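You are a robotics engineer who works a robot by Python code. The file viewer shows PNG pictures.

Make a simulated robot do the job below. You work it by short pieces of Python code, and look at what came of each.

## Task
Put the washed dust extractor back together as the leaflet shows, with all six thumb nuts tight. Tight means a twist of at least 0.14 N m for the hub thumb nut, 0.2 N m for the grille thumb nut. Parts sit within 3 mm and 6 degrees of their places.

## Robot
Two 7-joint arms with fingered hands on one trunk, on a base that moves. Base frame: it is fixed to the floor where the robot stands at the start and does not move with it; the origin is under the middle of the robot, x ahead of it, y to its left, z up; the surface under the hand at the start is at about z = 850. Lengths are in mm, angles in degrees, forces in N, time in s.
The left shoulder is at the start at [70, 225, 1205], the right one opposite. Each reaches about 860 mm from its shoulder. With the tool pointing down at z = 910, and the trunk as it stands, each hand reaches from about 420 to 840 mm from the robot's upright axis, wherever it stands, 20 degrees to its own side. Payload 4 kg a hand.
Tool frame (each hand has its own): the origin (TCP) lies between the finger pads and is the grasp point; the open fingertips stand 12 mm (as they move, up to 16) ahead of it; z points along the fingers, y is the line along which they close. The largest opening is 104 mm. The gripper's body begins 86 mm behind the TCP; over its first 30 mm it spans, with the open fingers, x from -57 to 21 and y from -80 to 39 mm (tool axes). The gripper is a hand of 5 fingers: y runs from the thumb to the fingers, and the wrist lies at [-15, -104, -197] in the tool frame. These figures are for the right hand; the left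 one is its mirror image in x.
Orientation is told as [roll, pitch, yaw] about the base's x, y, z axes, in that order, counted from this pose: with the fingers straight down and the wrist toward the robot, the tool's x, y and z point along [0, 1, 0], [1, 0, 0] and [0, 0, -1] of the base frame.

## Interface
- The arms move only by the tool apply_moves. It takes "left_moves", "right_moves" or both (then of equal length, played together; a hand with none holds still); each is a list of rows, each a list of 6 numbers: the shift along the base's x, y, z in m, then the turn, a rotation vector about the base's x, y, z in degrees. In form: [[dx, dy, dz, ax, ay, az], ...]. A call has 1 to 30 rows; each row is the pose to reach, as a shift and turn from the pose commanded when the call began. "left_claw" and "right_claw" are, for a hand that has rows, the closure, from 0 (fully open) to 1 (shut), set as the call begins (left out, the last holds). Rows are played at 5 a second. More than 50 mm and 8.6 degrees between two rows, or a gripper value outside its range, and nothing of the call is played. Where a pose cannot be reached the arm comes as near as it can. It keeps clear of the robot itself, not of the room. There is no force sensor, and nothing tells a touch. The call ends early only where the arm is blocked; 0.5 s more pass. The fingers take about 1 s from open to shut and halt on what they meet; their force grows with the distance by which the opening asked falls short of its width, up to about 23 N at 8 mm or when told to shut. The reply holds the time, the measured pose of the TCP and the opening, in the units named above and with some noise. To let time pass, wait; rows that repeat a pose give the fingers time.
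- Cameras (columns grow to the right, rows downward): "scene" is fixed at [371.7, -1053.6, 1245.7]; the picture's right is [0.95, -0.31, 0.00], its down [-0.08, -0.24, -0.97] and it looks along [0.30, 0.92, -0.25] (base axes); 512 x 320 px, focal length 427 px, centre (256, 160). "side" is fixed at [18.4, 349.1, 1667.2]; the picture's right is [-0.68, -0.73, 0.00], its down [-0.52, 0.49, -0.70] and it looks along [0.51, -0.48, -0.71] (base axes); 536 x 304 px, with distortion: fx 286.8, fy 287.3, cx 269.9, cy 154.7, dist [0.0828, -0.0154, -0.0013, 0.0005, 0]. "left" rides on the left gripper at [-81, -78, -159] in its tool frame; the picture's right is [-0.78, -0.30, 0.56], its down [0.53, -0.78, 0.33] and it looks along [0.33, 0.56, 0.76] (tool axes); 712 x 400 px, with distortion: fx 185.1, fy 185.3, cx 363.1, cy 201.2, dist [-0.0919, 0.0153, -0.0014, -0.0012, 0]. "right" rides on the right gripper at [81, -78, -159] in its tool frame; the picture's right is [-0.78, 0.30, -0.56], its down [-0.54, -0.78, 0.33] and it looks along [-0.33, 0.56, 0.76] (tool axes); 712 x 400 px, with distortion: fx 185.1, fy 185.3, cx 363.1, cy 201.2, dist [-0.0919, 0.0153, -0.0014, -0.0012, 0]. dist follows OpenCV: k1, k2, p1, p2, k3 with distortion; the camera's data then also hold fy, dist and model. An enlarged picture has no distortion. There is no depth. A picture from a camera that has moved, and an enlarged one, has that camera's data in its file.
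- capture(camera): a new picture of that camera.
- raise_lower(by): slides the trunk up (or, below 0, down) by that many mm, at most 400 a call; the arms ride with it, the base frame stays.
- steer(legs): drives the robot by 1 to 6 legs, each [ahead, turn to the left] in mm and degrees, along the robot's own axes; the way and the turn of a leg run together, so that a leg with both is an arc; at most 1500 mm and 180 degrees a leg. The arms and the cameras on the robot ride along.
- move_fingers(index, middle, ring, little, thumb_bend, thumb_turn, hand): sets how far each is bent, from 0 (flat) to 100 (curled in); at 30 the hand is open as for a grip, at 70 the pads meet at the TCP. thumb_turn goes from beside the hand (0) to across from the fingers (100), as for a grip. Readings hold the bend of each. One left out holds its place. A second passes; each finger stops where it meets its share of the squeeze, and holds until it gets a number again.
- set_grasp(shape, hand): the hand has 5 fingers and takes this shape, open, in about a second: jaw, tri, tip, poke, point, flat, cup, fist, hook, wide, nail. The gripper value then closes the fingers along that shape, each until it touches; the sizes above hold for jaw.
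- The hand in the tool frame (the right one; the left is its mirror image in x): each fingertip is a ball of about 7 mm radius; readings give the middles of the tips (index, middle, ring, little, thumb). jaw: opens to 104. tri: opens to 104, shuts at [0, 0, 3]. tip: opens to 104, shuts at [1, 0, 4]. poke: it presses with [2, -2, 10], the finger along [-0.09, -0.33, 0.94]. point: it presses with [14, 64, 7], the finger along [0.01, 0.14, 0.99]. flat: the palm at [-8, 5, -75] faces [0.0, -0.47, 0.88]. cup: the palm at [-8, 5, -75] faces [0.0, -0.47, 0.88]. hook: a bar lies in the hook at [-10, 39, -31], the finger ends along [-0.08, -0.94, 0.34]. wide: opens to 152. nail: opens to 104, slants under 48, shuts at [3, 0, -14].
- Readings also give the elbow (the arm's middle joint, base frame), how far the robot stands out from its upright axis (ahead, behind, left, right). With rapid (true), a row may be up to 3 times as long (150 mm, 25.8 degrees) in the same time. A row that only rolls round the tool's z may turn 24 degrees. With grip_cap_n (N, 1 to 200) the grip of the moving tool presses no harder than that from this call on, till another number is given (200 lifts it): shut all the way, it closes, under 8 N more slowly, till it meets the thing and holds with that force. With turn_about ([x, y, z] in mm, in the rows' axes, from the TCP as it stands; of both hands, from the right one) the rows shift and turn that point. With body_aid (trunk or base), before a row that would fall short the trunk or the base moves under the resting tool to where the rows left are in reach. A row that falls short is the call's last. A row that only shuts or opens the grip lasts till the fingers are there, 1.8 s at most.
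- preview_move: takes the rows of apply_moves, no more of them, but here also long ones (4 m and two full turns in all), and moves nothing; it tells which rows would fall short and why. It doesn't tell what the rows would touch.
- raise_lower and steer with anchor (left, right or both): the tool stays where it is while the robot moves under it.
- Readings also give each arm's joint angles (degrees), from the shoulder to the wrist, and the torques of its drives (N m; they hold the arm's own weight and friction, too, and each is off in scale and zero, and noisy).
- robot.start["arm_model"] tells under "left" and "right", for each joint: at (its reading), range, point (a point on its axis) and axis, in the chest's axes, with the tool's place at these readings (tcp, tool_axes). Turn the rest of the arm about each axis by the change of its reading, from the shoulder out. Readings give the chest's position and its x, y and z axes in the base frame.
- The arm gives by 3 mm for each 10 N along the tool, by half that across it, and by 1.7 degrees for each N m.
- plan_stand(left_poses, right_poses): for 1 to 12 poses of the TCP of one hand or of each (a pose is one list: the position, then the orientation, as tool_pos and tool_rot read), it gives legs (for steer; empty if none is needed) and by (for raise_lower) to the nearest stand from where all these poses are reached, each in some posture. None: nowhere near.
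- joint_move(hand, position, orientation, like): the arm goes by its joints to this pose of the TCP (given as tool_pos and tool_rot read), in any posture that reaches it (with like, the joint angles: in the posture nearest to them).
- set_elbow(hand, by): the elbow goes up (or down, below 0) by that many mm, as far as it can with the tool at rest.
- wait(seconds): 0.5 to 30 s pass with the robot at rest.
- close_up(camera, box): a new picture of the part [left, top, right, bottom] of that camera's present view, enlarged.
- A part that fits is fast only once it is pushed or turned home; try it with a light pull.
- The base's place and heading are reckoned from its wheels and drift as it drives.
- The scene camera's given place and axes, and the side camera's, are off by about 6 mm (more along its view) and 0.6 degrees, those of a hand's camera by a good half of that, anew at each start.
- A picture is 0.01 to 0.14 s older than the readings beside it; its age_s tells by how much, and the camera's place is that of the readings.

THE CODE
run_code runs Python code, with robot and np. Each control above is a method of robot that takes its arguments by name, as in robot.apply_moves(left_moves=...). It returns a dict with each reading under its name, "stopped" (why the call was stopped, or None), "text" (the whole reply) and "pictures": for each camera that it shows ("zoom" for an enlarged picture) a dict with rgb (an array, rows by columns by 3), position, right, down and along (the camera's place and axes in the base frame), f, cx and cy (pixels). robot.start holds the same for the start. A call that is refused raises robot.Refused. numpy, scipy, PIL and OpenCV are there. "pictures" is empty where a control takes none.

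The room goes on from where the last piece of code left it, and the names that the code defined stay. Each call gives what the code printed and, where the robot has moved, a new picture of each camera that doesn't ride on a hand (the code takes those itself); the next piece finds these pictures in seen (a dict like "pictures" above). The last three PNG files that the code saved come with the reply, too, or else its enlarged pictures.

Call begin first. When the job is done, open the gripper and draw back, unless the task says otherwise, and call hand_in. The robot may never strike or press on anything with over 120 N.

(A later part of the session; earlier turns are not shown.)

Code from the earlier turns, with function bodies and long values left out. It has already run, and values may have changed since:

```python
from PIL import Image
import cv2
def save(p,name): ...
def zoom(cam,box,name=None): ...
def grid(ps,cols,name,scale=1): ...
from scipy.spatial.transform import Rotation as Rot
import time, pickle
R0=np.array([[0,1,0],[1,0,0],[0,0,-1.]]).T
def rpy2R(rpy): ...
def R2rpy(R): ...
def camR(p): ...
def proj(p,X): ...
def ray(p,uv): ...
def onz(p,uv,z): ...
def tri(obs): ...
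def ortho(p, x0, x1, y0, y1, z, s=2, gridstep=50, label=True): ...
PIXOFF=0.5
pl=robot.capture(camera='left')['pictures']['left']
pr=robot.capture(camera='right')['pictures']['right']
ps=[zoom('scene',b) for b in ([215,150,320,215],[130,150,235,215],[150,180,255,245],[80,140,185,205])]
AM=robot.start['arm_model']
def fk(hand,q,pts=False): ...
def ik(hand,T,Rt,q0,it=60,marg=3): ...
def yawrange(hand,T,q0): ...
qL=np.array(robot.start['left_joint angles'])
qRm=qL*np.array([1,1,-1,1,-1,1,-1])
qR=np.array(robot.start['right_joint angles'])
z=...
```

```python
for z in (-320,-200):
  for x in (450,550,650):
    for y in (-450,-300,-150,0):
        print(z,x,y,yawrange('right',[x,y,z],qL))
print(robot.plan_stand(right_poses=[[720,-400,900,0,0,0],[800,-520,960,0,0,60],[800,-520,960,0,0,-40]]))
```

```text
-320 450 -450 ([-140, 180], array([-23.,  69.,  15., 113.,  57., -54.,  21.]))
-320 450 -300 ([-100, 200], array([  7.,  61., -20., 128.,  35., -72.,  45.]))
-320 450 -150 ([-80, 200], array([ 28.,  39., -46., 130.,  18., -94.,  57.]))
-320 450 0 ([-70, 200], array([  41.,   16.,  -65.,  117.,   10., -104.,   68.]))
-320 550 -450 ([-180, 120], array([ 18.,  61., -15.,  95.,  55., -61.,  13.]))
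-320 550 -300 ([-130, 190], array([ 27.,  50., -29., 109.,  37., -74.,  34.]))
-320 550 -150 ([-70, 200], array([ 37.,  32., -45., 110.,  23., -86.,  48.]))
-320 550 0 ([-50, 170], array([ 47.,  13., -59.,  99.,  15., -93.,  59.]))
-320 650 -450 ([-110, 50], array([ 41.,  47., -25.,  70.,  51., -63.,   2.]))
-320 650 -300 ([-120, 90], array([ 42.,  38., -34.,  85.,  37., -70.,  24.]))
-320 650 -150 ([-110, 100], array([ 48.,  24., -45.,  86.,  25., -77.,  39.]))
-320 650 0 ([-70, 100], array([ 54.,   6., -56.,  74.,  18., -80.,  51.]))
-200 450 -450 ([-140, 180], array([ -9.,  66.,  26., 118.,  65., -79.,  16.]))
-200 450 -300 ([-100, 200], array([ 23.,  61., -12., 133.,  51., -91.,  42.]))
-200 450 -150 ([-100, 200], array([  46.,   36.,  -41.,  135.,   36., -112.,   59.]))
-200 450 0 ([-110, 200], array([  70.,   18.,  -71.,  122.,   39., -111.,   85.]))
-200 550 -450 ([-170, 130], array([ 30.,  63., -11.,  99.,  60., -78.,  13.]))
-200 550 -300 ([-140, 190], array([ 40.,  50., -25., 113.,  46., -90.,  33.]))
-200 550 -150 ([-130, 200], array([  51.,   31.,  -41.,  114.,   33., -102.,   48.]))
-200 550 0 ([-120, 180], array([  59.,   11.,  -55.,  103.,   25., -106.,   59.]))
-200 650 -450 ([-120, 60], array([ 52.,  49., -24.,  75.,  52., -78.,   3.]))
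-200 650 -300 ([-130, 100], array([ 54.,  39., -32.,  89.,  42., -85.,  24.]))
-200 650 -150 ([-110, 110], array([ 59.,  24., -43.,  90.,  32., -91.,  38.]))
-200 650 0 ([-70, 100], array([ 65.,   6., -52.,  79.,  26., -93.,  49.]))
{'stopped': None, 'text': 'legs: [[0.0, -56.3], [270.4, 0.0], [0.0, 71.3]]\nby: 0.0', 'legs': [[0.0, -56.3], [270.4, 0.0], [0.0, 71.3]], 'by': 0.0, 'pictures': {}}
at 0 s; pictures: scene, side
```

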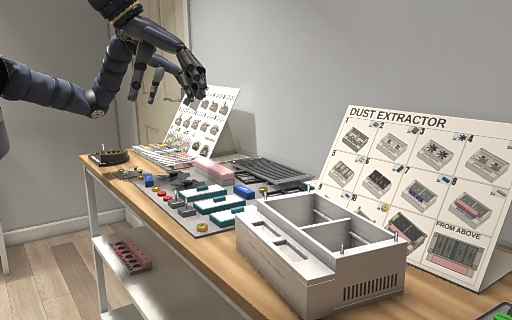

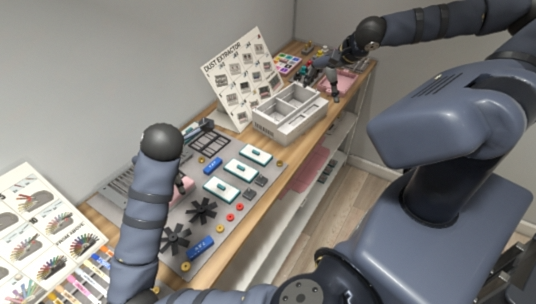

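```python
S={'last':robot.start}
CMD={}
def upd(r):
    if 'left_tool_pos' in r: S['last']=r
    return r
def meas(hand,r=None):
    r=r or S['last']; return np.array(r[hand+'_tool_pos'],float),rpy2R(r[hand+'_tool_rot'])
def sync(hand=None):
    for h in ([hand] if hand else ['left','right']): CMD[h]=meas(h)
def st(hand,r=None):
    r=r or S['last']; p,R=meas(hand,r); c=CMD[hand]
    print(hand,'t=%.1f'%r['clock'],'pos',np.round(p,1),'rpy',np.round(R2rpy(R),1),'err',np.round(p-c[0],1),np.round(Rot.from_matrix(R@c[1].T).as_rotvec(degrees=True),1),'open',r[hand+'_opening'],'stopped',r['stopped'])
def rows_for(hand,poses):
    p0,Rc=CMD[hand]
    return [[*((p-p0)/1000),*Rot.from_matrix(R@Rc.T).as_rotvec(degrees=True)] for p,R in poses]
def interp(a,b,step=40,astep=7,nmin=1):
    d=np.linalg.norm(b[0]-a[0]); rv=Rot.from_matrix(b[1]@a[1].T).as_rotvec(degrees=True)
    n=int(max(nmin,np.ceil(d/step-1e-9),np.ceil(np.linalg.norm(rv)/astep-1e-9)))
    return [(a[0]+(b[0]-a[0])*k/n,Rot.from_rotvec(rv*k/n,degrees=True).as_matrix()@a[1]) for k in range(1,n+1)]
def play(hand,poses,claw=None,**kw):
    r=None
    for i in range(0,len(poses),30):
        ch=poses[i:i+30]
        a={hand+'_moves':[[float(x) for x in row] for row in rows_for(hand,ch)]}
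        if claw is not None and i==0: a[hand+'_claw']=float(claw)
        r=upd(robot.apply_moves(**a,**kw))
        CMD[hand]=ch[-1]
        if r['stopped']:
            print('STOPPED:',r['stopped']); sync(hand); raise RuntimeError(r['text'][:600])
    return r
def go(hand,pos=None,R=None,step=40,astep=7,claw=None,hold=0,**kw):
    a=CMD[hand]
    if R is not None and np.shape(R)==(3,): R=rpy2R(R)
    b=(a[0] if pos is None else np.array(pos,float), a[1] if R is None else R)
    return play(hand,interp(a,b,step,astep)+[b]*hold,claw,**kw)
def by(hand,d,**kw): return go(hand,CMD[hand][0]+np.array(d,float),**kw)
def cap(cam): return robot.capture(camera=cam)['pictures'][cam]
sync()
r=upd(robot.joint_move(hand='right',position=[500,-269,1172],orientation=[0,0,0],like=[float(x) for x in qL]))
print(r['text']); CMD['right']=(np.array([500,-269,1172.]),rpy2R([0,0,0])); st('right')
```

```text
clock: 4.0
left_tool_pos: [535.0, 215.2, 1110.3]
left_tool_rot: [-0.1, -0.1, 0.0]
left_opening: 103.8
left_shape: jaw
left_bend: [30.0, 30.0, 30.0, 30.0, 30.0, 97.0]
left_fingertips: [[-5.3, 57.3, 3.1], [10.3, 59.3, 4.1], [28.5, 60.8, 0.3], [43.0, 57.5, -19.3], [0.0, -59.9, 1.7]]
left_joint angles: [60.5, 37.4, -30.5, 115.8, 47.3, -111.8, 42.5]
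left_joint torques: [16.08, 1.65, 4.61, 1.45, -0.62, 0.69, 0.16]
left_elbow: [310.0, 416.6, 1092.0]
right_tool_pos: [500.2, -268.7, 1171.9]
right_tool_rot: [0.0, -0.3, 0.0]
right_opening: 103.6
right_shape: jaw
right_bend: [30.0, 30.0, 30.0, 30.0, 30.0, 97.0]
right_fingertips: [[5.4, 57.6, 2.5], [-10.6, 58.9, 3.3], [-28.3, 58.8, 0.5], [-43.3, 56.7, -18.5], [-0.3, -58.9, 1.9]]
right_joint angles: [87.4, 60.9, -54.6, 117.2, 73.4, -97.6, 49.3]
right_joint torques: [12.38, 0.09, 5.52, -0.75, -0.52, 0.49, -0.01]
right_elbow: [243.7, -503.8, 1210.2]
trunk travel left (down, up): [-701.0, 239.0]
robot x, y, heading: [0.2, 0.3, 0.0]
stands out: [611.0, 270.0, 496.0, 583.0]
chest position: [-0.3, 0.5, 1206.1]
chest axes: [[1.0, 0.0, 0.0001], [0.0, 1.0, 0.0], [-0.0001, 0.0, 1.0]]
right t=4.0 pos [ 500.2 -268.7 1171.9] rpy [ 0.  -0.3  0. ] err [ 0.2  0.3 -0.1] [ 0.  -0.3  0. ] open 103.6 stopped None
at 4 s; pictures: scene, side
```

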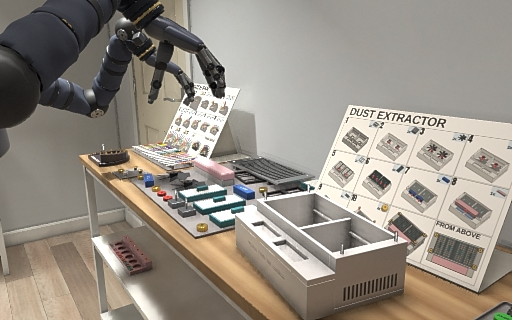

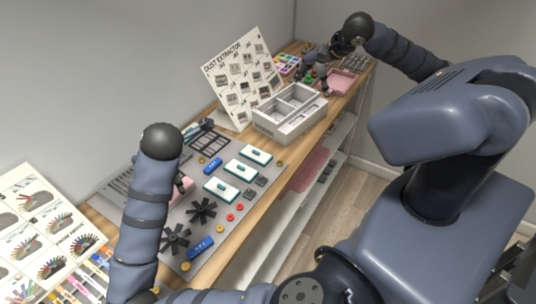

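```python
go('right',[500,-269,1172],[0,0,100]); st('right')
p=cap('right'); save(p,'a.png'); pb1=p
print(S['last']['right_joint angles'],S['last']['right_elbow'],S['last']['chest position'])
```

```text
right t=7.5 pos [ 500.2 -268.8 1171.8] rpy [-1.000e-01 -1.000e-01  1.001e+02] err [ 0.2  0.2 -0.2] [ 0.1 -0.1  0.1] open 103.6 stopped None
[82.7, 49.6, -47.7, 81.7, 115.7, -108.5, -55.9] [296.1, -466.5, 1191.9] [-0.5, 0.7, 1209.4]
at 8 s; pictures: scene, side, a.png
```

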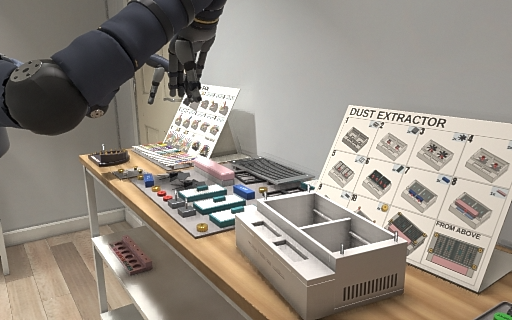

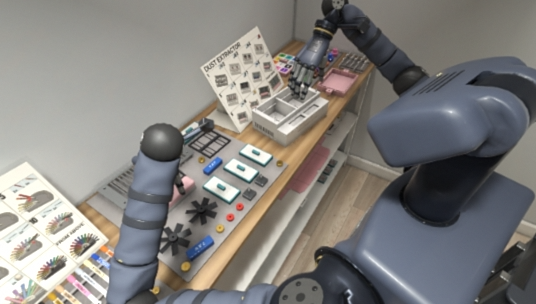

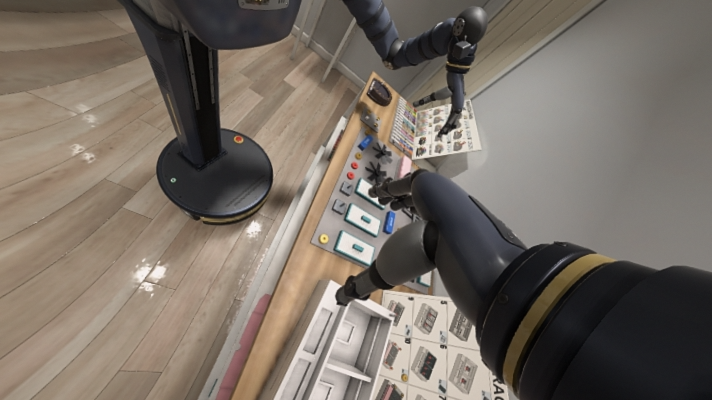

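```python
go('right',[500,-230,1150],[0,0,0]); go('left',[500,215,1150])
for uv in [(205,400),(250,335),(290,262),(330,180),(372,72)]:
    X=onz(pb1,uv,850); print(np.round(X), 'u=',round(X[0]*.9744+X[1]*.225))
r=upd(robot.steer(legs=[[0,-59.6],[330,0],[0,72.6]])); print(r['text']); sync()
```

```text
[ 532. -540.  850.] u= 397
[ 530. -430.  850.] u= 420
[ 507. -269.  850.] u= 433
[451.  -6. 850.] u= 438
[228. 734. 850.] u= 387
clock: 20.2
left_tool_pos: [605.1, 34.7, 1148.7]
left_tool_rot: [0.0, 0.0, 12.9]
left_opening: 103.8
left_shape: jaw
left_bend: [30.0, 30.0, 30.0, 30.0, 30.0, 97.0]
left_fingertips: [[-5.3, 57.3, 3.1], [10.3, 59.3, 4.1], [28.5, 60.8, 0.3], [43.0, 57.5, -19.3], [0.0, -59.9, 1.7]]
left_joint angles: [70.2, 44.0, -36.4, 120.3, 59.3, -112.7, 51.2]
left_joint torques: [15.48, 1.82, 6.43, 0.86, -0.69, 0.58, 0.06]
left_elbow: [365.2, 218.3, 1142.5]
right_tool_pos: [704.0, -399.3, 1149.2]
right_tool_rot: [0.2, -0.1, 12.9]
right_opening: 103.6
right_shape: jaw
right_bend: [30.0, 30.0, 30.0, 30.0, 30.0, 97.0]
right_fingertips: [[5.4, 57.6, 2.5], [-10.6, 58.9, 3.3], [-28.3, 58.8, 0.5], [-43.3, 56.7, -18.5], [-0.3, -58.9, 1.9]]
right_joint angles: [86.0, 56.6, -57.6, 120.4, 69.9, -97.3, 56.2]
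right_joint torques: [12.82, -0.06, 6.02, -0.82, -0.63, 0.35, 0.01]
right_elbow: [533.4, -705.0, 1208.3]
trunk travel left (down, up): [-705.0, 235.0]
robot x, y, heading: [163.5, -287.4, 12.9]
stands out: [576.0, 270.0, 525.0, 567.0]
chest position: [165.3, -286.8, 1209.0]
chest axes: [[0.975, 0.2222, -0.0002], [-0.2222, 0.975, -0.0003], [0.0001, 0.0003, 1.0]]
at 20 s; pictures: scene, side
```

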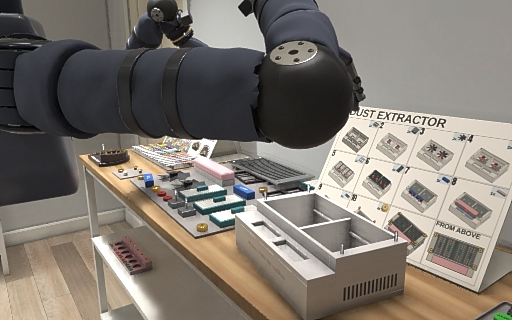

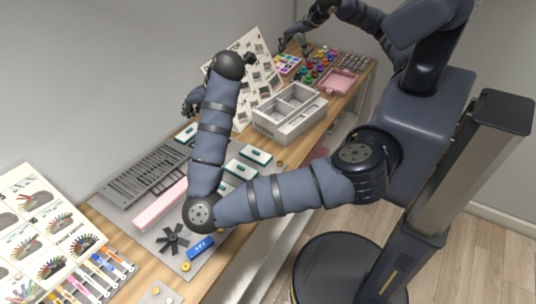

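```python
t0=time.time()
for i in range(4):
    r=robot.capture(camera='left'); p=r['pictures']['left']; print(list(r.keys()),p['position'],p['right'],p['along'])
print(time.time()-t0)
t0=time.time()
for i in range(4):
    p=zoom('left',[300,150,420,217]); print(p['position'],p['right'],p['along'],p['f'],p['cx'],p['cy'],p['rgb'].shape)
print(time.time()-t0)
for i in range(5):
    r=upd(robot.wait(seconds=0.5)); p=cap('left'); print(r['clock'],r['left_tool_pos'],r['left_tool_rot'],r['left_joint torques'],p['position'],p['along'])
grid([cap('left'),cap('right')],1,'a.png',1.5)
```

```text
['stopped', 'text', 'taken', 'pictures'] [ 547.9  -61.  1310. ] [-0.1167 -0.8223 -0.557 ] [ 0.4688  0.4488 -0.7608]
['stopped', 'text', 'taken', 'pictures'] [ 547.9  -61.  1310. ] [-0.1167 -0.8223 -0.557 ] [ 0.4688  0.4488 -0.7608]
['stopped', 'text', 'taken', 'pictures'] [ 547.9  -61.  1310. ] [-0.1167 -0.8223 -0.557 ] [ 0.4688  0.4488 -0.7608]
['stopped', 'text', 'taken', 'pictures'] [ 547.9  -61.  1310. ] [-0.1167 -0.8223 -0.557 ] [ 0.4688  0.4488 -0.7608]
5.306602716445923
[ 547.9  -61.  1310. ] [-0.1167 -0.8223 -0.557 ] [ 0.4688  0.4488 -0.7608] 1080.7 374.0 303.5 (398, 712, 3)
[ 547.9  -61.  1310. ] [-0.1167 -0.8223 -0.557 ] [ 0.4688  0.4488 -0.7608] 1080.7 374.0 303.5 (398, 712, 3)
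[ 547.9  -61.  1310. ] [-0.1167 -0.8223 -0.557 ] [ 0.4688  0.4488 -0.7608] 1080.7 374.0 303.5 (398, 712, 3)
[ 547.9  -61.  1310. ] [-0.1167 -0.8223 -0.557 ] [ 0.4688  0.4488 -0.7608] 1080.7 374.0 303.5 (398, 712, 3)
3.5579757690429688
20.8 [605.2, 34.3, 1148.6] [0.0, 0.0, 12.9] [15.95, 1.86, 5.77, 1.11, -0.68, 0.57, 0.1] [ 548.1  -61.3 1310. ] [ 0.4688  0.4488 -0.7608]
21.3 [605.2, 34.3, 1148.7] [0.0, 0.0, 12.9] [16.01, 1.71, 6.11, 0.84, -0.67, 0.55, 0.12] [ 548.1  -61.4 1310. ] [ 0.4687  0.4489 -0.7608]
21.8 [605.2, 34.3, 1148.7] [0.0, 0.0, 12.9] [16.21, 1.13, 6.14, 0.48, -0.63, 0.57, 0.12] [ 548.   -61.4 1310. ] [ 0.4687  0.4489 -0.7607]
22.3 [605.2, 34.3, 1148.7] [0.0, 0.0, 12.9] [15.76, 1.19, 5.78, 0.94, -0.69, 0.6, 0.08] [ 548.   -61.4 1310. ] [ 0.4688  0.4489 -0.7607]
22.8 [605.2, 34.3, 1148.7] [0.0, 0.0, 12.9] [16.26, 1.33, 5.86, 0.31, -0.7, 0.57, 0.1] [ 548.   -61.4 1310. ] [ 0.4688  0.4489 -0.7607]
at 23 s; pictures: scene, side, a.png
```

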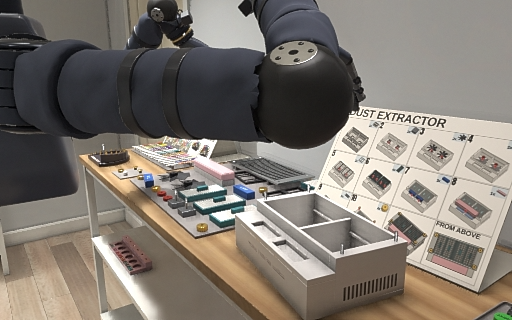

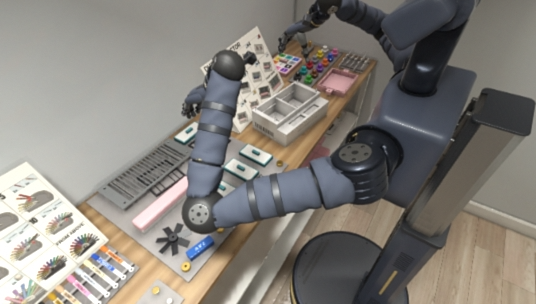

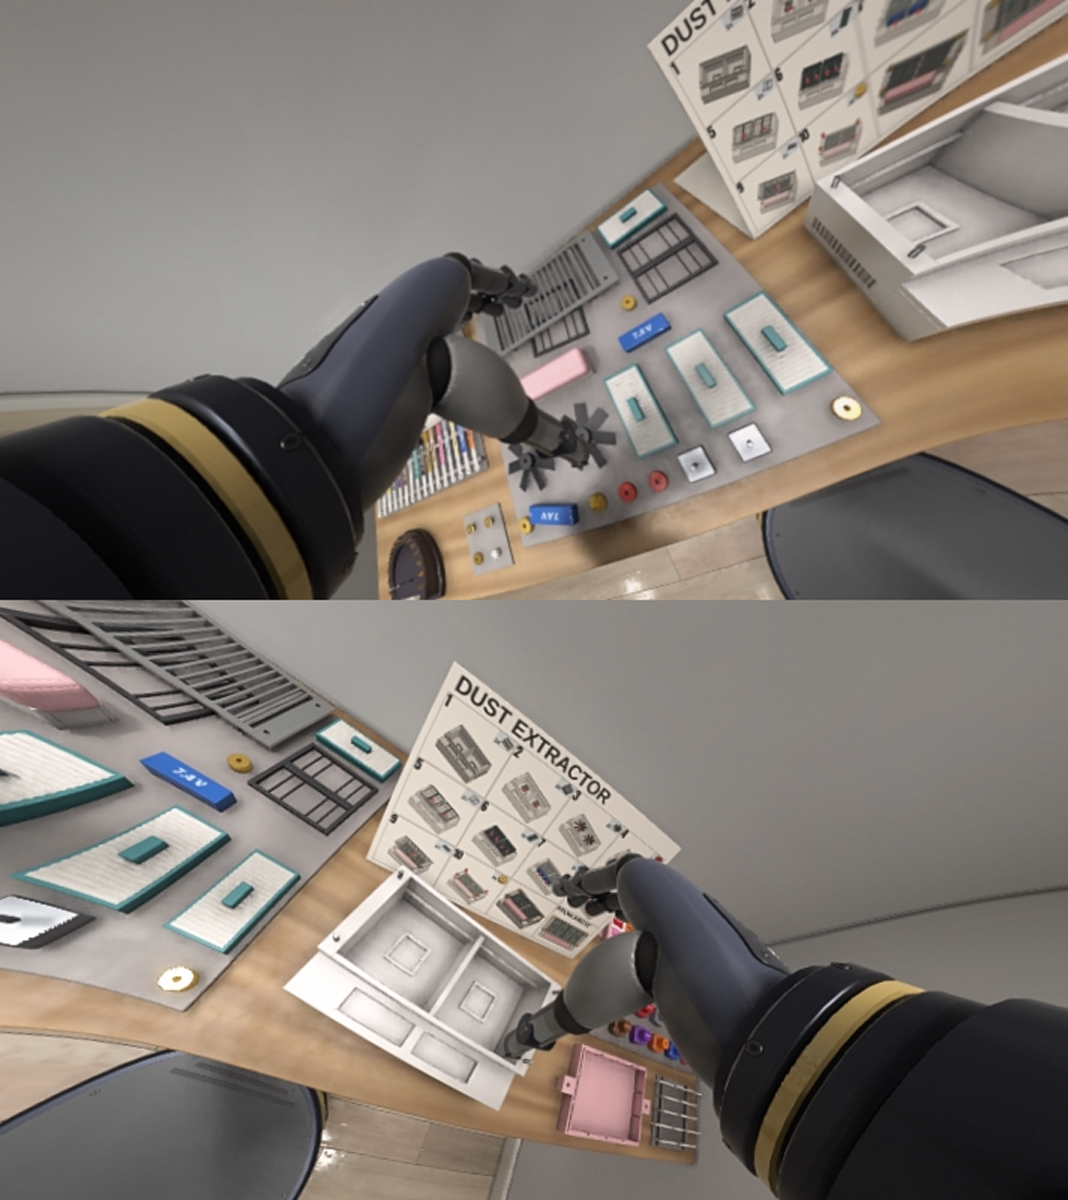

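```python
BASE={}; MOUNT={}
for h in ('left','right'):
    p=cap(h); T,R=meas(h); BASE[h]={k:v for k,v in p.items() if k!='rgb'}
    MOUNT[h]=(R.T@(p['position']-T), R.T@camR(p)); print(h,MOUNT[h])
for c in ('scene','side'): BASE[c]={k:v for k,v in seen[c].items() if k!='rgb'}
CAL={c:np.zeros(6) for c in BASE}
def corr(p,cam,cal=None):
    cal=CAL[cam] if cal is None else cal
    q=dict(p); pos,Rc=p.get('raw',(np.array(p['position'],float),camR(p))); q['raw']=(pos,Rc)
    Rn=Rc@Rot.from_rotvec(cal[3:],degrees=True).as_matrix()
    q['position']=pos+Rc@cal[:3]; q['right'],q['down'],q['along']=Rn.T; q['cam']=cam
    return q
def curcam(cam):
    p=dict(BASE[cam])
    if cam in MOUNT:
        T,R=meas(cam); p['position']=T+R@MOUNT[cam][0]; p['right'],p['down'],p['along']=(R@MOUNT[cam][1]).T
    return corr(p,cam)
SZ={'left':(712,400),'right':(712,400),'scene':(512,320),'side':(536,304)}
def look(cam,X,size=60,name=None):
    c=curcam(cam); X=np.array(X,float); W,H=SZ[cam]
    d=X-c['position']; d/=np.linalg.norm(d); e1=np.cross(d,[0.1,0.2,1]); e1/=np.linalg.norm(e1); e2=np.cross(d,e1)
    a=np.linspace(0,2*np.pi,16); uv=proj(c,X+size/2*(np.outer(np.cos(a),e1)+np.outer(np.sin(a),e2)))
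    m=proj(c,X)
    if not(5<m[0]<W-5 and 5<m[1]<H-5): return None
    lo=uv.min(0); hi=uv.max(0); m=(lo+hi)/2; hw=np.maximum((hi-lo)/2,[8,8])
    box=[max(0,m[0]-hw[0]),max(0,m[1]-hw[1]),min(W,m[0]+hw[0]),min(H,m[1]+hw[1])]
    p=corr(zoom(cam,box),cam)
    if cam in MOUNT: p['tool']=meas(cam)
    if name: save(p,name)
    return p
def full(cam):
    p=corr(cap(cam),cam)
    if cam in MOUNT: p['tool']=meas(cam)
    return p
def patch(p,X,size=40,s=8,ang=0):
    # top view about X at its height; up = +x turned by ang
    n=int(size*s); g=(np.arange(n)+.5)/s-size/2
    ca,sa=np.cos(np.radians(ang)),np.sin(np.radians(ang))
    A,B=np.meshgrid(-g,-g,indexing='ij')
    P=np.stack([X[0]+A*ca-B*sa,X[1]+A*sa+B*ca,np.full_like(A,X[2])],-1)
    uv=proj(p,P).astype(np.float32)-PIXOFF
    return cv2.remap(p['rgb'],uv[...,0],uv[...,1],cv2.INTER_CUBIC)
def unpatch(X,size,s,col,row,ang=0):
    A=size/2-(row+.5)/s; B=size/2-(col+.5)/s; ca,sa=np.cos(np.radians(ang)),np.sin(np.radians(ang))
    return np.array([X[0]+A*ca-B*sa,X[1]+A*sa+B*ca,X[2]])
pl=full('left')
TG={'r1':(627/1.5,492/1.5),'r2':(658/1.5,480/1.5),'gA':(526/1.5,524/1.5),'gB':(598/1.5,501/1.5),'gC':(847/1.5,408/1.5),'gD':(628/1.5,302/1.5)}
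TG={k:onz(pl,uv,865) for k,uv in TG.items()}; print(TG)
ps={k:look('left',X,40) for k,X in TG.items()}
grid([patch(ps[k],TG[k]) for k in TG],3,'a.png')
```

```text
left (array([ -80.51473965,  -77.12137641, -161.3       ]), array([[-0.77520753,  0.53687502,  0.33289412],
       [-0.29759354, -0.77520916,  0.55721526],
       [ 0.55721753,  0.33289033,  0.76071851]]))
right (array([  82.34461155,  -79.57896147, -158.15265992]), array([[-0.77533307, -0.5364573 , -0.33327495],
       [ 0.29713783, -0.77551021,  0.55703952],
       [-0.55728604,  0.33286257,  0.76068047]]))
{'r1': array([471.57155668, 106.5319107 , 865.        ]), 'r2': array([483.71548564,  58.43397023, 865.        ]), 'gA': array([428.71383561, 295.23608377, 865.        ]), 'gB': array([461.62535619, 154.61302413, 865.        ]), 'gC': array([ 532.12618162, -177.02339394,  865.        ]), 'gD': array([755.03685674,  34.34163882, 865.        ])}
at 23 s; pictures: a.png
```

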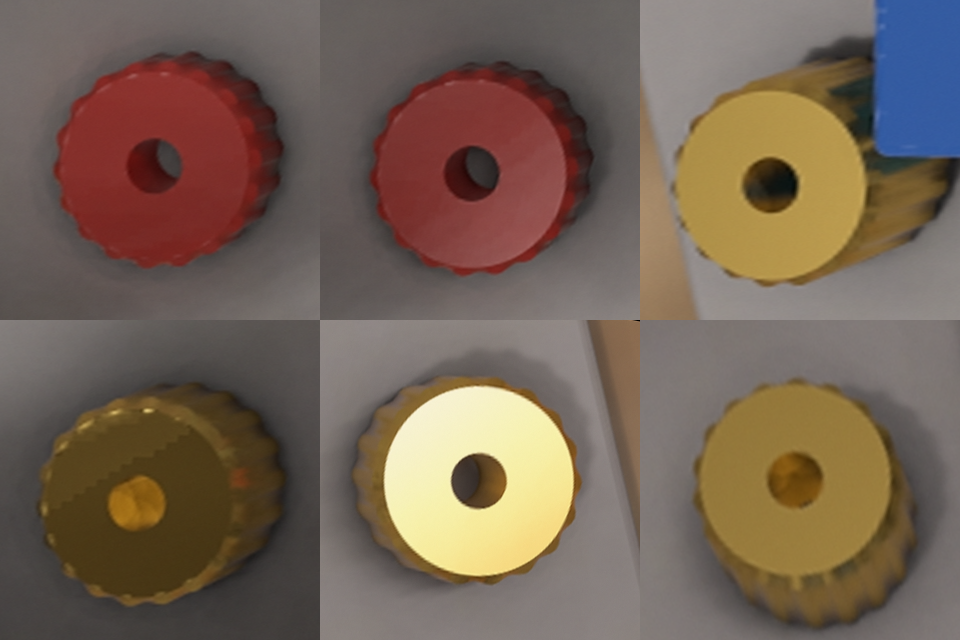

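```python
from scipy import ndimage as ndi, optimize as opt
def findcirc(p,X,radii,search=6,s=10,dbg=None):
    radii=np.atleast_1d(radii); size=2*(radii.max()+search+2); size=np.ceil(size)
    im=patch(p,X,size,s); f=np.sqrt(im.astype(np.float32)+5); f=cv2.GaussianBlur(f,(0,0),1.5)
    gx=cv2.Sobel(f,cv2.CV_32F,1,0)/8; gy=cv2.Sobel(f,cv2.CV_32F,0,1)/8
    a=np.linspace(0,2*np.pi,48,endpoint=False); n=im.shape[0]; c0=(n-1)/2
    def score(cs,rs):
        tot=0
        for r_ in rs:
            mx=(cs[:,0,None]+r_*s*np.cos(a)).astype(np.float32); my=(cs[:,1,None]+r_*s*np.sin(a)).astype(np.float32)
            g=cv2.remap(gx,mx,my,cv2.INTER_LINEAR)*np.cos(a)[None,:,None]+cv2.remap(gy,mx,my,cv2.INTER_LINEAR)*np.sin(a)[None,:,None]
            tot=tot+np.sqrt(np.linalg.norm(g,axis=2)).mean(1)
        return tot
    g=np.arange(-search*s,search*s+1,1.5); cs=np.stack(np.meshgrid(g,g),-1).reshape(-1,2)+c0
    sc=score(cs,radii); c=cs[sc.argmax()]; best=(-1,)
    g=np.arange(-3,3.01,.2); cs=np.stack(np.meshgrid(g,g),-1).reshape(-1,2)+c
    for k in np.arange(.96,1.041,.01):
        sc=score(cs,radii*k)
        if sc.max()>best[0]: best=(sc.max(),cs[sc.argmax()],k)
    sc,c,k=best
    if dbg is not None:
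        im=im.copy()
        for r_ in radii*k:
            for t in a[::2]: cv2.circle(im,(int(round(c[0]+r_*s*np.cos(t))),int(round(c[1]+r_*s*np.sin(t)))),1,(0,255,0),-1)
        dbg.append(im)
    Y=unpatch(X,size,s,c[0],c[1]); return Y,proj(p,Y),sc,k
OBS=[]
def collect(cam,keys):
    dbg=[]
    for k in keys:
        p=look(cam,TG[k],45)
        if p is None: continue
        OBS.append(dict(cam=cam,k=k,p=p))
HD=12.9
collect('left',TG)
for pos,rpy in [([600,120,1030],[0,0,HD]),([600,60,1020],[0,0,-35]),([560,0,1020],[0,0,-85]),([640,160,1030],[0,0,55])]:
    go('left',pos,rpy,hold=2); st('left'); collect('left',TG)
dbg=[]
for o in OBS:
    o['X'],o['uv'],o['sc'],o['kk']=findcirc(o['p'],TG[o['k']],[3.5,11.9],dbg=dbg)
grid(dbg,6,'a.png',0.5)
```

```text
left t=24.2 pos [ 600.2  119.4 1031.3] rpy [ 0.   0.  12.9] err [ 0.2 -0.6  1.3] [0. 0. 0.] open 103.8 stopped None
left t=26.2 pos [ 598.8   60.7 1022.2] rpy [  0.    0.  -34.9] err [-1.2  0.7  2.2] [0.  0.  0.1] open 103.8 stopped None
left t=28.3 pos [5.599e+02 1.000e-01 1.022e+03] rpy [  0.   -0.2 -85.1] err [-0.1  0.1  2. ] [-0.2 -0.  -0.1] open 103.8 stopped None
left t=32.7 pos [ 639.   159.6 1031.2] rpy [ 0.1  0.3 55. ] err [-1.  -0.4  1.2] [-0.2  0.3 -0. ] open 103.8 stopped None
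at 33 s; pictures: scene, side, a.png
```

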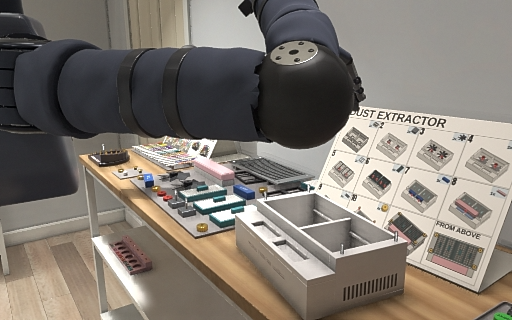

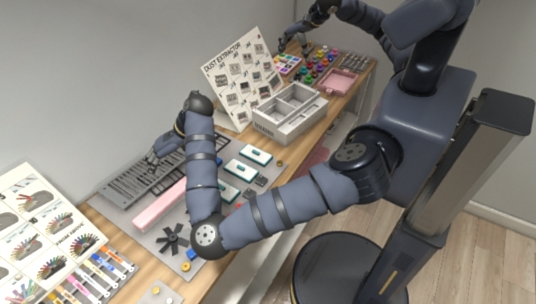

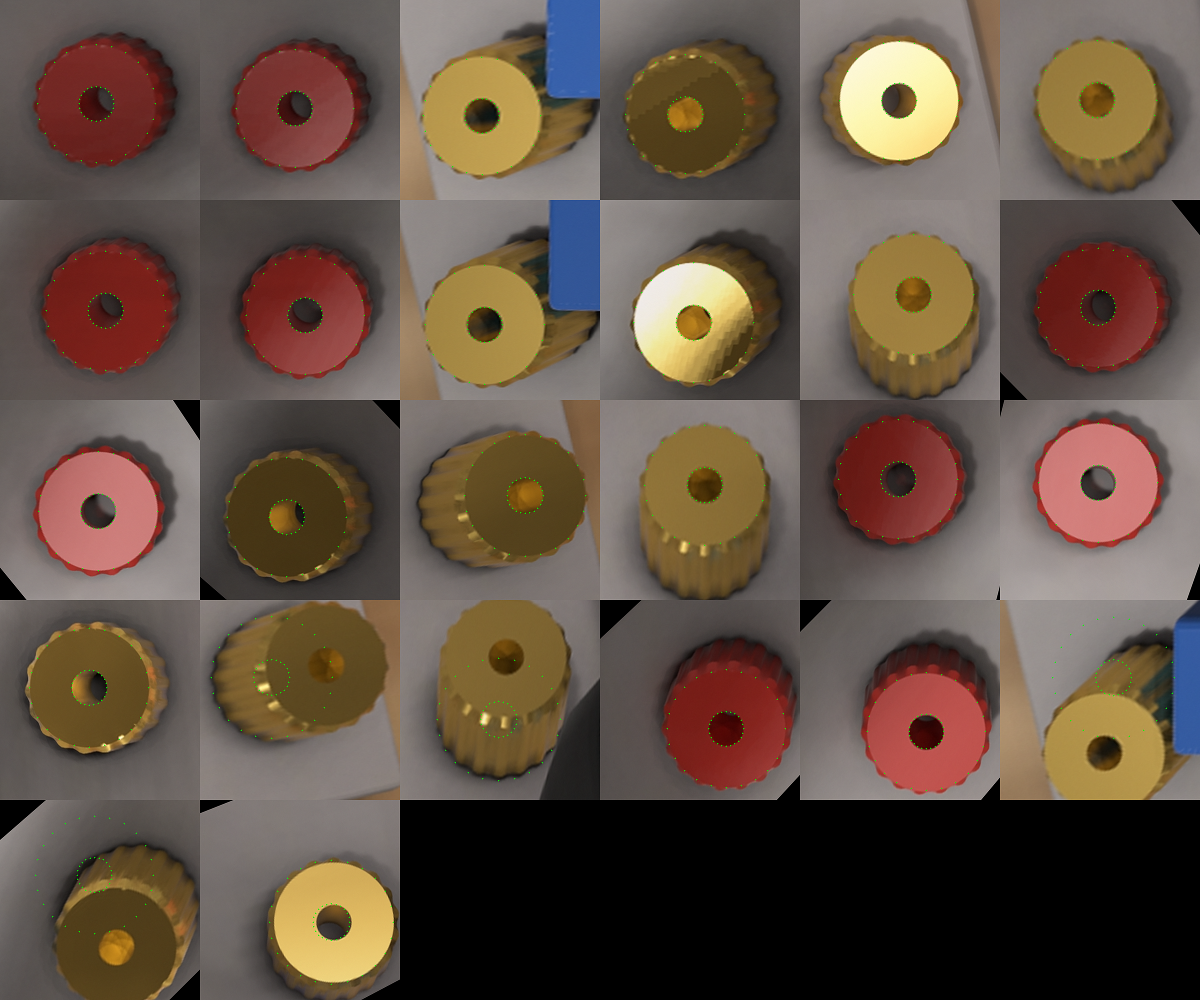

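```python
def bundle(cams,verbose=True):
    obs=[o for o in OBS if o['cam'] in cams and o.get('uv') is not None and o['sc']>0.5*0]
    keys=sorted({o['k'] for o in obs})
    def res(x,prior=True):
        out=[]
        for o in obs:
            i=cams.index(o['cam']); p=corr(o['p'],o['cam'],x[6*i:6*i+6]); j=6*len(cams)+3*keys.index(o['k']); X=x[j:j+3]
            d=np.linalg.norm(X-p['position']); c=(X-p['position'])@camR(p)
            out+=list((proj(p,X)-o['uv'])/p['f']*c[2]*c[2]/d)
        if prior:
            for i in range(len(cams)): out+=list(x[6*i:6*i+3]/3*.1)+list(x[6*i+3:6*i+6]/.4*.1)
        return np.array(out)
    x0=np.r_[np.concatenate([CAL[c] for c in cams]),np.concatenate([TG[k] for k in keys])]
    s=opt.least_squares(res,x0,loss='cauchy',f_scale=.5)
    for i,c in enumerate(cams): CAL[c]=s.x[6*i:6*i+6]
    for j,k in enumerate(keys): TG[k]=s.x[6*len(cams)+3*j:][:3]
    e=res(s.x,False).reshape(-1,2)
    if verbose:
        print({c:np.round(CAL[c],2) for c in cams}); print({k:np.round(TG[k],1) for k in keys}); print(np.round(np.linalg.norm(e,axis=1),2))
def redetect(search=4):
    dbg=[]
    for o in OBS:
        o['p']=corr(o['p'],o['cam'])
        o['X'],o['uv'],o['sc'],o['kk']=findcirc(o['p'],TG[o['k']],[3.5,11.9],search=search,dbg=dbg)
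    return dbg
np.set_printoptions(suppress=True,linewidth=160)
bundle(['left']); redetect(); bundle(['left'])
for pos,rpy in [([560,100,1000],[15,15,0]),([600,130,1020],[-15,-15,0]),([700,30,1020],[0,-15,-40])]:
    go('left',pos,rpy,hold=2); st('left'); collect('left',TG)
dbg=redetect(); bundle(['left']); grid(dbg,8,'a.png',0.4)
```

```text
{'left': array([-3.22, -7.68,  4.69, -0.48,  1.31,  2.08])}
{'gA': array([428.9, 312.3, 858.5]), 'gB': array([464.3, 153.8, 883.1]), 'gC': array([ 524.3, -173.6,  871.8]), 'gD': array([745.9,  26.9, 874.9]), 'r1': array([474.2, 105.7, 882.1]), 'r2': array([483.7,  59.2, 882.3])}
[ 0.14  0.36  0.16  0.29  0.07  0.4   0.37  0.31  1.38  0.2   0.31  0.19  0.17  0.16  1.36  0.21  3.36  3.42  3.36  9.69  1.86  0.12  0.17  5.54 11.97  0.19]
{'left': array([-2.21, -7.95,  7.03, -0.56,  1.56,  2.57])}
{'gA': array([430.5, 311.6, 859.8]), 'gB': array([464.9, 154. , 883.3]), 'gC': array([ 521.6, -173.2,  869.2]), 'gD': array([745. ,  25.7, 871.9]), 'r1': array([474.3, 106.3, 881. ]), 'r2': array([483.5,  60. , 881.9])}
[0.41 0.69 0.36 0.34 0.1  0.24 0.29 0.3  0.85 0.31 0.34 0.13 0.17 0.1  2.18 0.49 3.85 3.82 3.65 2.44 0.71 0.33 0.29 0.85 0.07 0.33]
left t=35.0 pos [ 560.    99.5 1001.1] rpy [15.  15.2 -0.4] err [ 0.  -0.5  1.1] [ 0.   0.2 -0.4] open 103.8 stopped None
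left t=37.0 pos [ 600.1  130.4 1021.5] rpy [-15.1 -14.8  -0.3] err [0.1 0.4 1.5] [-0.1  0.2 -0.3] open 103.8 stopped None
left t=38.8 pos [ 700.2   29.9 1020.2] rpy [  0.  -14.9 -40.4] err [ 0.2 -0.1  0.2] [ 0.1  0.1 -0.4] open 103.8 stopped None
{'left': array([ 0.92, -4.59,  8.54, -0.49,  0.81,  1.22])}
{'gA': array([427.7, 307.6, 857.5]), 'gB': array([464. , 151.5, 876.9]), 'gC': array([ 529.3, -173.2,  869.9]), 'gD': array([747.2,  29. , 870.6]), 'r1': array([474.5, 104.2, 874.1]), 'r2': array([484.5,  58.1, 872.8])}
[0.18 0.17 1.61 0.45 0.22 0.7  0.44 0.25 1.57 0.59 0.13 0.73 0.7  0.93 0.01 0.33 1.97 2.5  1.85 5.98 3.8  0.27 1.02 0.16 0.25 0.47 0.33 0.36 1.05 0.13 0.64
 0.92 1.48 1.2  1.13 1.49 5.53 8.7 ]
at 39 s; pictures: scene, side, a.png
```

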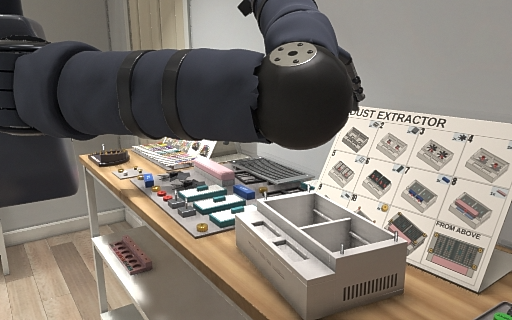

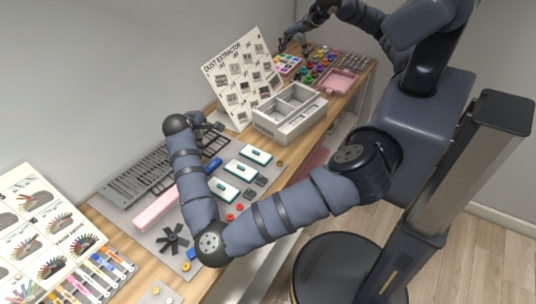

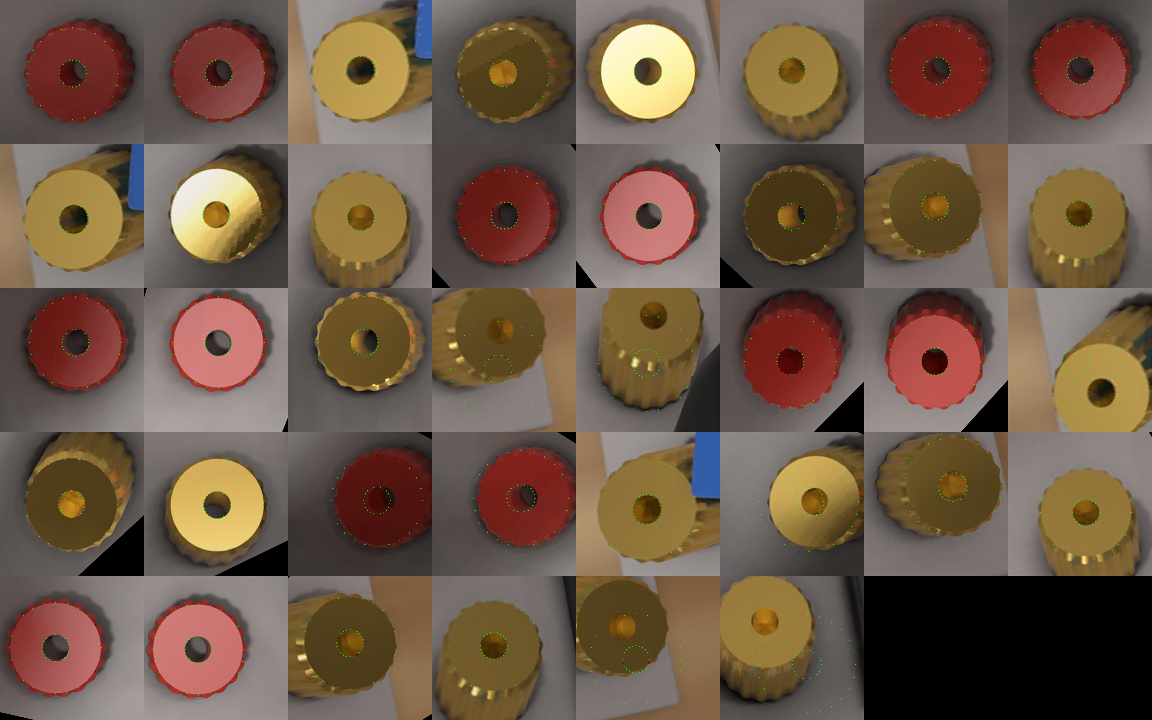

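```python
CAL['left']=np.zeros(6)
TG={'r1':[471.5,106.5,865],'r2':[483.7,58.4,865],'gA':[428.7,295.2,867],'gB':[461.6,154.6,867],'gC':[532,-177,867],'gD':[755,34,867]}
TG={k:np.array(v,float) for k,v in TG.items()}
dbg=redetect(14); grid(dbg,8,'a.png',0.3)
last=None
for o in OBS:
    if last is None or np.linalg.norm(o['p']['position']-last)>1: print('view',np.round(o['p']['tool'][0]),np.round(R2rpy(o['p']['tool'][1])))
    last=o['p']['position']
    print('  ',o['k'],np.round(o['X']-TG[o['k']],1),round(o['sc'],2),round(o['kk'],2))
```

```text
Traceback (most recent call last):
  File "code15", line 5, in <module>
    dbg=redetect(14); grid(dbg,8,'a.png',0.3)
  File "code14", line 25, in redetect
    o['X'],o['uv'],o['sc'],o['kk']=findcirc(o['p'],TG[o['k']],[3.5,11.9],search=search,dbg=dbg)
                                   ~~~~~~~~^^^^^^^^^^^^^^^^^^^^^^^^^^^^^^^^^^^^^^^^^^^^^^^^^^^^
  File "code13", line 16, in findcirc
    sc=score(cs,radii); c=cs[sc.argmax()]; best=(-1,)
  File "code13", line 12, in score
    g=cv2.remap(gx,mx,my,cv2.INTER_LINEAR)*np.cos(a)[None,:,None]+cv2.remap(gy,mx,my,cv2.INTER_LINEAR)*np.sin(a)[None,:,None]
      ~~~~~~~~~^^^^^^^^^^^^^^^^^^^^^^^^^^^
cv2.error: OpenCV(4.12.0) /io/opencv/modules/imgproc/src/imgwarp.cpp:1713: error: (-215:Assertion failed) dst.cols < SHRT_MAX && dst.rows < SHRT_MAX && src.cols < SHRT_MAX && src.rows < SHRT_MAX in function 'remap'
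at 39 s; pictures: none, as the robot has not moved
```

```python
def findcirc(p,X,radii,search=6,s=10,dbg=None,ks=np.arange(.96,1.041,.01)):
    radii=np.atleast_1d(radii); size=2*(radii.max()+search+2); size=np.ceil(size)
    im=patch(p,X,size,s); f=np.sqrt(im.astype(np.float32)+5); f=cv2.GaussianBlur(f,(0,0),1.5)
    gx=cv2.Sobel(f,cv2.CV_32F,1,0)/8; gy=cv2.Sobel(f,cv2.CV_32F,0,1)/8
    a=np.linspace(0,2*np.pi,48,endpoint=False); n=im.shape[0]; c0=(n-1)/2
    def score(cs,rs):
        if len(cs)>20000: return np.r_[score(cs[:20000],rs),score(cs[20000:],rs)]
        tot=0
        for r_ in rs:
            mx=(cs[:,0,None]+r_*s*np.cos(a)).astype(np.float32); my=(cs[:,1,None]+r_*s*np.sin(a)).astype(np.float32)
            g=cv2.remap(gx,mx,my,cv2.INTER_LINEAR)*np.cos(a)[None,:,None]+cv2.remap(gy,mx,my,cv2.INTER_LINEAR)*np.sin(a)[None,:,None]
            tot=tot+np.sqrt(np.linalg.norm(g,axis=2)).mean(1)
        return tot
    g=np.arange(-search*s,search*s+1,2); cs=np.stack(np.meshgrid(g,g),-1).reshape(-1,2)+c0
    sc=score(cs,radii); c=cs[sc.argmax()]; best=(-1,)
    g=np.arange(-3,3.01,.2); cs=np.stack(np.meshgrid(g,g),-1).reshape(-1,2)+c
    for k in ks:
        sc=score(cs,radii*k)
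        if sc.max()>best[0]: best=(sc.max(),cs[sc.argmax()],k)
    sc,c,k=best
    if dbg is not None:
        im=im.copy()
        for r_ in radii*k:
            for t in a[::2]: cv2.circle(im,(int(round(c[0]+r_*s*np.cos(t))),int(round(c[1]+r_*s*np.sin(t)))),2,(0,255,0),-1)
        dbg.append(im)
    Y=unpatch(X,size,s,c[0],c[1]); return Y,proj(p,Y),sc,k
dbg=redetect(12); grid(dbg,8,'a.png',0.3)
def report():
  last=None
  for o in OBS:
    if last is None or np.linalg.norm(o['p']['position']-last)>1: print('view',o['cam'],np.round(o['p']['tool'][0]),np.round(R2rpy(o['p']['tool'][1])))
    last=o['p']['position']
    print('  ',o['k'],np.round(o['X']-TG[o['k']],1),round(o['sc'],2),round(o['kk'],2))
report()
```

```text
view left [ 605.   34. 1149.] [ 0.  0. 13.]
   r1 [-0.7  0.8  0. ] 1.24 0.99
   r2 [-1.7  1.   0. ] 1.8 0.99
   gA [-2.6  2.   0. ] 1.99 0.99
   gB [-2.4  1.9  0. ] 1.34 0.99
   gC [0.  0.7 0. ] 2.99 0.99
   gD [-0.9  0.5  0. ] 1.57 1.0
view left [ 600.  119. 1031.] [ 0.  0. 13.]
   r1 [-2.1 -1.1  0. ] 1.13 1.0
   r2 [-3.1 -1.   0. ] 1.59 0.99
   gA [-4.2  1.4  0. ] 2.05 1.0
   gB [-4.   0.4  0. ] 2.59 1.0
   gD [-0.2 -2.4  0. ] 1.64 1.0
view left [ 599.   61. 1022.] [  0.   0. -35.]
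   r1 [-1.4  0.4  0. ] 1.31 1.0
   r2 [-2.2  0.4  0. ] 2.5 1.0
   gB [-3.2  1.9  0. ] 1.48 1.0
   gC [ 0.7 -3.7  0. ] 1.26 1.01
   gD [ 1.3 -0.6  0. ] 1.48 1.0
view left [ 560.    0. 1022.] [  0.  -0. -85.]
   r1 [4.2 0.4 0. ] 1.5 1.0
   r2 [3.4 0.4 0. ] 2.55 1.0
   gB [2.5 1.6 0. ] 1.71 1.0
   gC [ 6.6 -3.7  0. ] 1.17 1.01
   gD [ 6.8 -0.7  0. ] 1.5 1.0
view left [ 639.  160. 1031.] [ 0.  0. 55.]
   r1 [-5.7 -5.2  0. ] 1.43 0.99
   r2 [-6.5 -5.2  0. ] 2.24 0.99
   gA [-9.1 -2.4  0. ] 1.93 1.0
   gB [-8.2 -3.9  0. ] 1.69 0.99
   gD [-5.  -6.3  0. ] 2.75 1.0
view left [ 560.  100. 1001.] [15. 15. -0.]
   r1 [-0.3  1.1  0. ] 1.09 1.0
   r2 [-1.1  0.6  0. ] 1.17 1.01
   gA [-3.1  5.7  0. ] 1.58 1.01
   gB [-2.4  3.2  0. ] 2.03 1.01
   gC [ 1.8 -4.2  0. ] 1.13 1.01
   gD [ 5.1 -0.3  0. ] 1.59 1.02
view left [ 600.  130. 1022.] [-15. -15.  -0.]
   r1 [-1.4 -0.9  0. ] 2.12 0.99
   r2 [-2.3 -0.7  0. ] 2.43 0.99
   gC [ 0.5 -3.   0. ] 1.4 1.0
   gD [ 0.4 -1.9  0. ] 1.34 1.0
view left [ 700.   30. 1020.] [  0. -15. -40.]
   gC [-1.6 -0.1  0. ] 1.36 1.0
   gD [-1.5  1.6  0. ] 1.5 1.0
at 39 s; pictures: a.png
```

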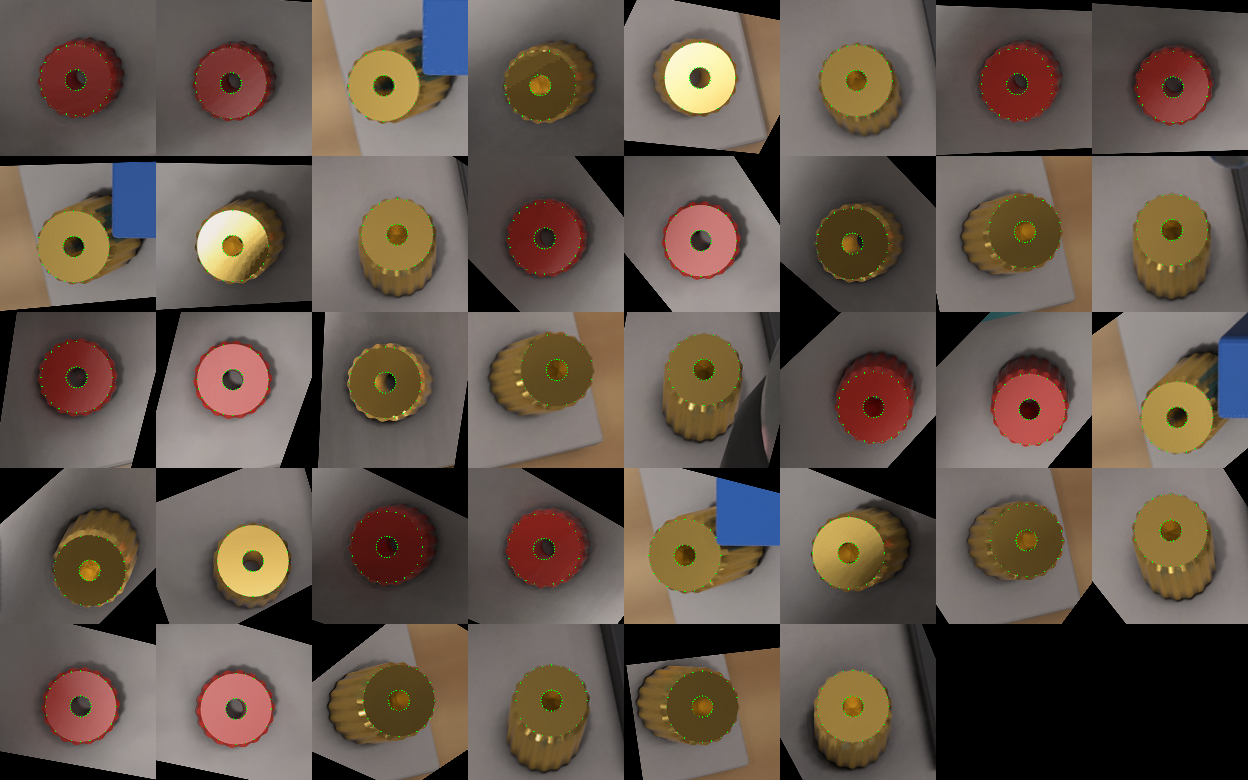

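```python
bundle(['left']); redetect(3); report()
for o in OBS[::4]:
    T,R=o['p']['tool']; pos,Rc=o['p']['raw']; print(np.round(R.T@(pos-T),2), np.round(Rot.from_matrix((R.T@Rc)@MOUNT['left'][1].T).as_rotvec(degrees=True),2))
```

```text
{'left': array([ 2.11, -4.15,  7.98, -0.44,  0.36,  0.31])}
{'gA': array([432.5, 286.3, 873.8]), 'gB': array([464.3, 149.8, 873.8]), 'gC': array([ 534.6, -174. ,  871.8]), 'gD': array([749.9,  30.9, 872.2]), 'r1': array([475.4, 102.5, 870.8]), 'r2': array([486.2,  56. , 870.8])}
[0.16 0.04 0.53 0.36 0.13 0.48 0.34 0.26 0.59 0.49 0.27 2.12 2.17 1.99 1.89 2.12 0.59 0.6  0.5  0.08 0.45 0.32 0.4  0.46 0.25 0.32 0.09 0.16 0.59 0.13 0.86
 0.95 0.43 0.38 0.19 0.22 0.27 0.64]
view left [ 605.   34. 1149.] [ 0.  0. 13.]
   r1 [0.  0.2 0. ] 1.24 0.97
   r2 [0. 0. 0.] 1.79 0.96
   gA [0.  0.9 0. ] 2.01 0.96
   gB [0.1 0.4 0. ] 1.34 0.96
   gC [ 0.  -0.2  0. ] 3.01 0.97
   gD [ 0.5 -0.2  0. ] 1.59 0.96
view left [ 600.  119. 1031.] [ 0.  0. 13.]
   r1 [0.3 0.  0. ] 1.14 0.96
   r2 [0.3 0.1 0. ] 1.61 0.96
   gA [0.6 0.2 0. ] 2.08 0.96
   gB [0.4 0.2 0. ] 2.58 0.96
   gD [-0.1 -0.2  0. ] 1.66 0.96
view left [ 599.   61. 1022.] [  0.   0. -35.]
   r1 [-2.2 -0.9  0. ] 1.31 0.97
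   r2 [-2.1 -0.9  0. ] 2.5 0.96
   gB [-2.1 -0.6  0. ] 1.48 0.96
   gC [-1.6 -1.1  0. ] 1.27 0.97
   gD [-2.6 -0.7  0. ] 1.51 0.96
view left [ 560.    0. 1022.] [  0.  -0. -85.]
   r1 [-0.5 -0.7  0. ] 1.51 0.96
   r2 [-0.4 -0.6  0. ] 2.57 0.96
   gB [-0.5 -0.6  0. ] 1.74 0.96
   gC [0.  0.1 0. ] 1.19 0.96
   gD [ 0.3 -0.5  0. ] 1.51 0.96
view left [ 639.  160. 1031.] [ 0.  0. 55.]
   r1 [-0.1 -0.3  0. ] 1.44 0.96
   r2 [-0.2 -0.4  0. ] 2.25 0.96
   gA [ 0.3 -0.7  0. ] 1.96 0.96
   gB [ 0.1 -0.3  0. ] 1.73 0.96
   gD [-0.2 -0.3  0. ] 2.73 0.96
view left [ 560.  100. 1001.] [15. 15. -0.]
   r1 [ 0.  -0.1  0. ] 1.1 0.96
   r2 [ 0.2 -0.   0. ] 1.18 0.96
   gA [-0.6  0.1  0. ] 1.6 0.96
   gB [-0.1 -0.1  0. ] 2.03 0.96
   gC [1.  0.5 0. ] 1.14 0.97
   gD [-0.6  0.8  0. ] 1.62 0.96
view left [ 600.  130. 1022.] [-15. -15.  -0.]
   r1 [0.1 0.6 0. ] 2.12 0.96
   r2 [0.1 0.5 0. ] 2.44 0.96
   gC [ 0.3 -0.3  0. ] 1.41 0.97
   gD [0.1 0.2 0. ] 1.36 0.96
view left [ 700.   30. 1020.] [  0. -15. -40.]
   gC [-0.2  0.5  0. ] 1.37 0.96
   gD [-0.3  0.6  0. ] 1.51 0.96
[ -80.51  -77.12 -161.3 ] [0. 0. 0.]
[ -80.51  -77.12 -161.3 ] [0. 0. 0.]
[ -80.35  -77.39 -159.3 ] [0.09 0.02 0.06]
[ -81.17  -77.38 -159.5 ] [ 0.06 -0.09 -0.09]
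[ -82.06  -77.14 -158.47] [ 0.04  0.18 -0.19]
[ -82.06  -77.14 -158.47] [ 0.04  0.18 -0.19]
[ -82.64  -78.28 -159.44] [-0.06  0.03 -0.19]
[ -80.8   -77.44 -159.71] [ 0.08  0.13 -0.21]
[ -81.12  -77.19 -159.29] [ 0.01  0.1  -0.14]
[ -81.74  -77.57 -160.03] [ 0.19 -0.01 -0.29]
at 39 s; pictures: none, as the robot has not moved
```

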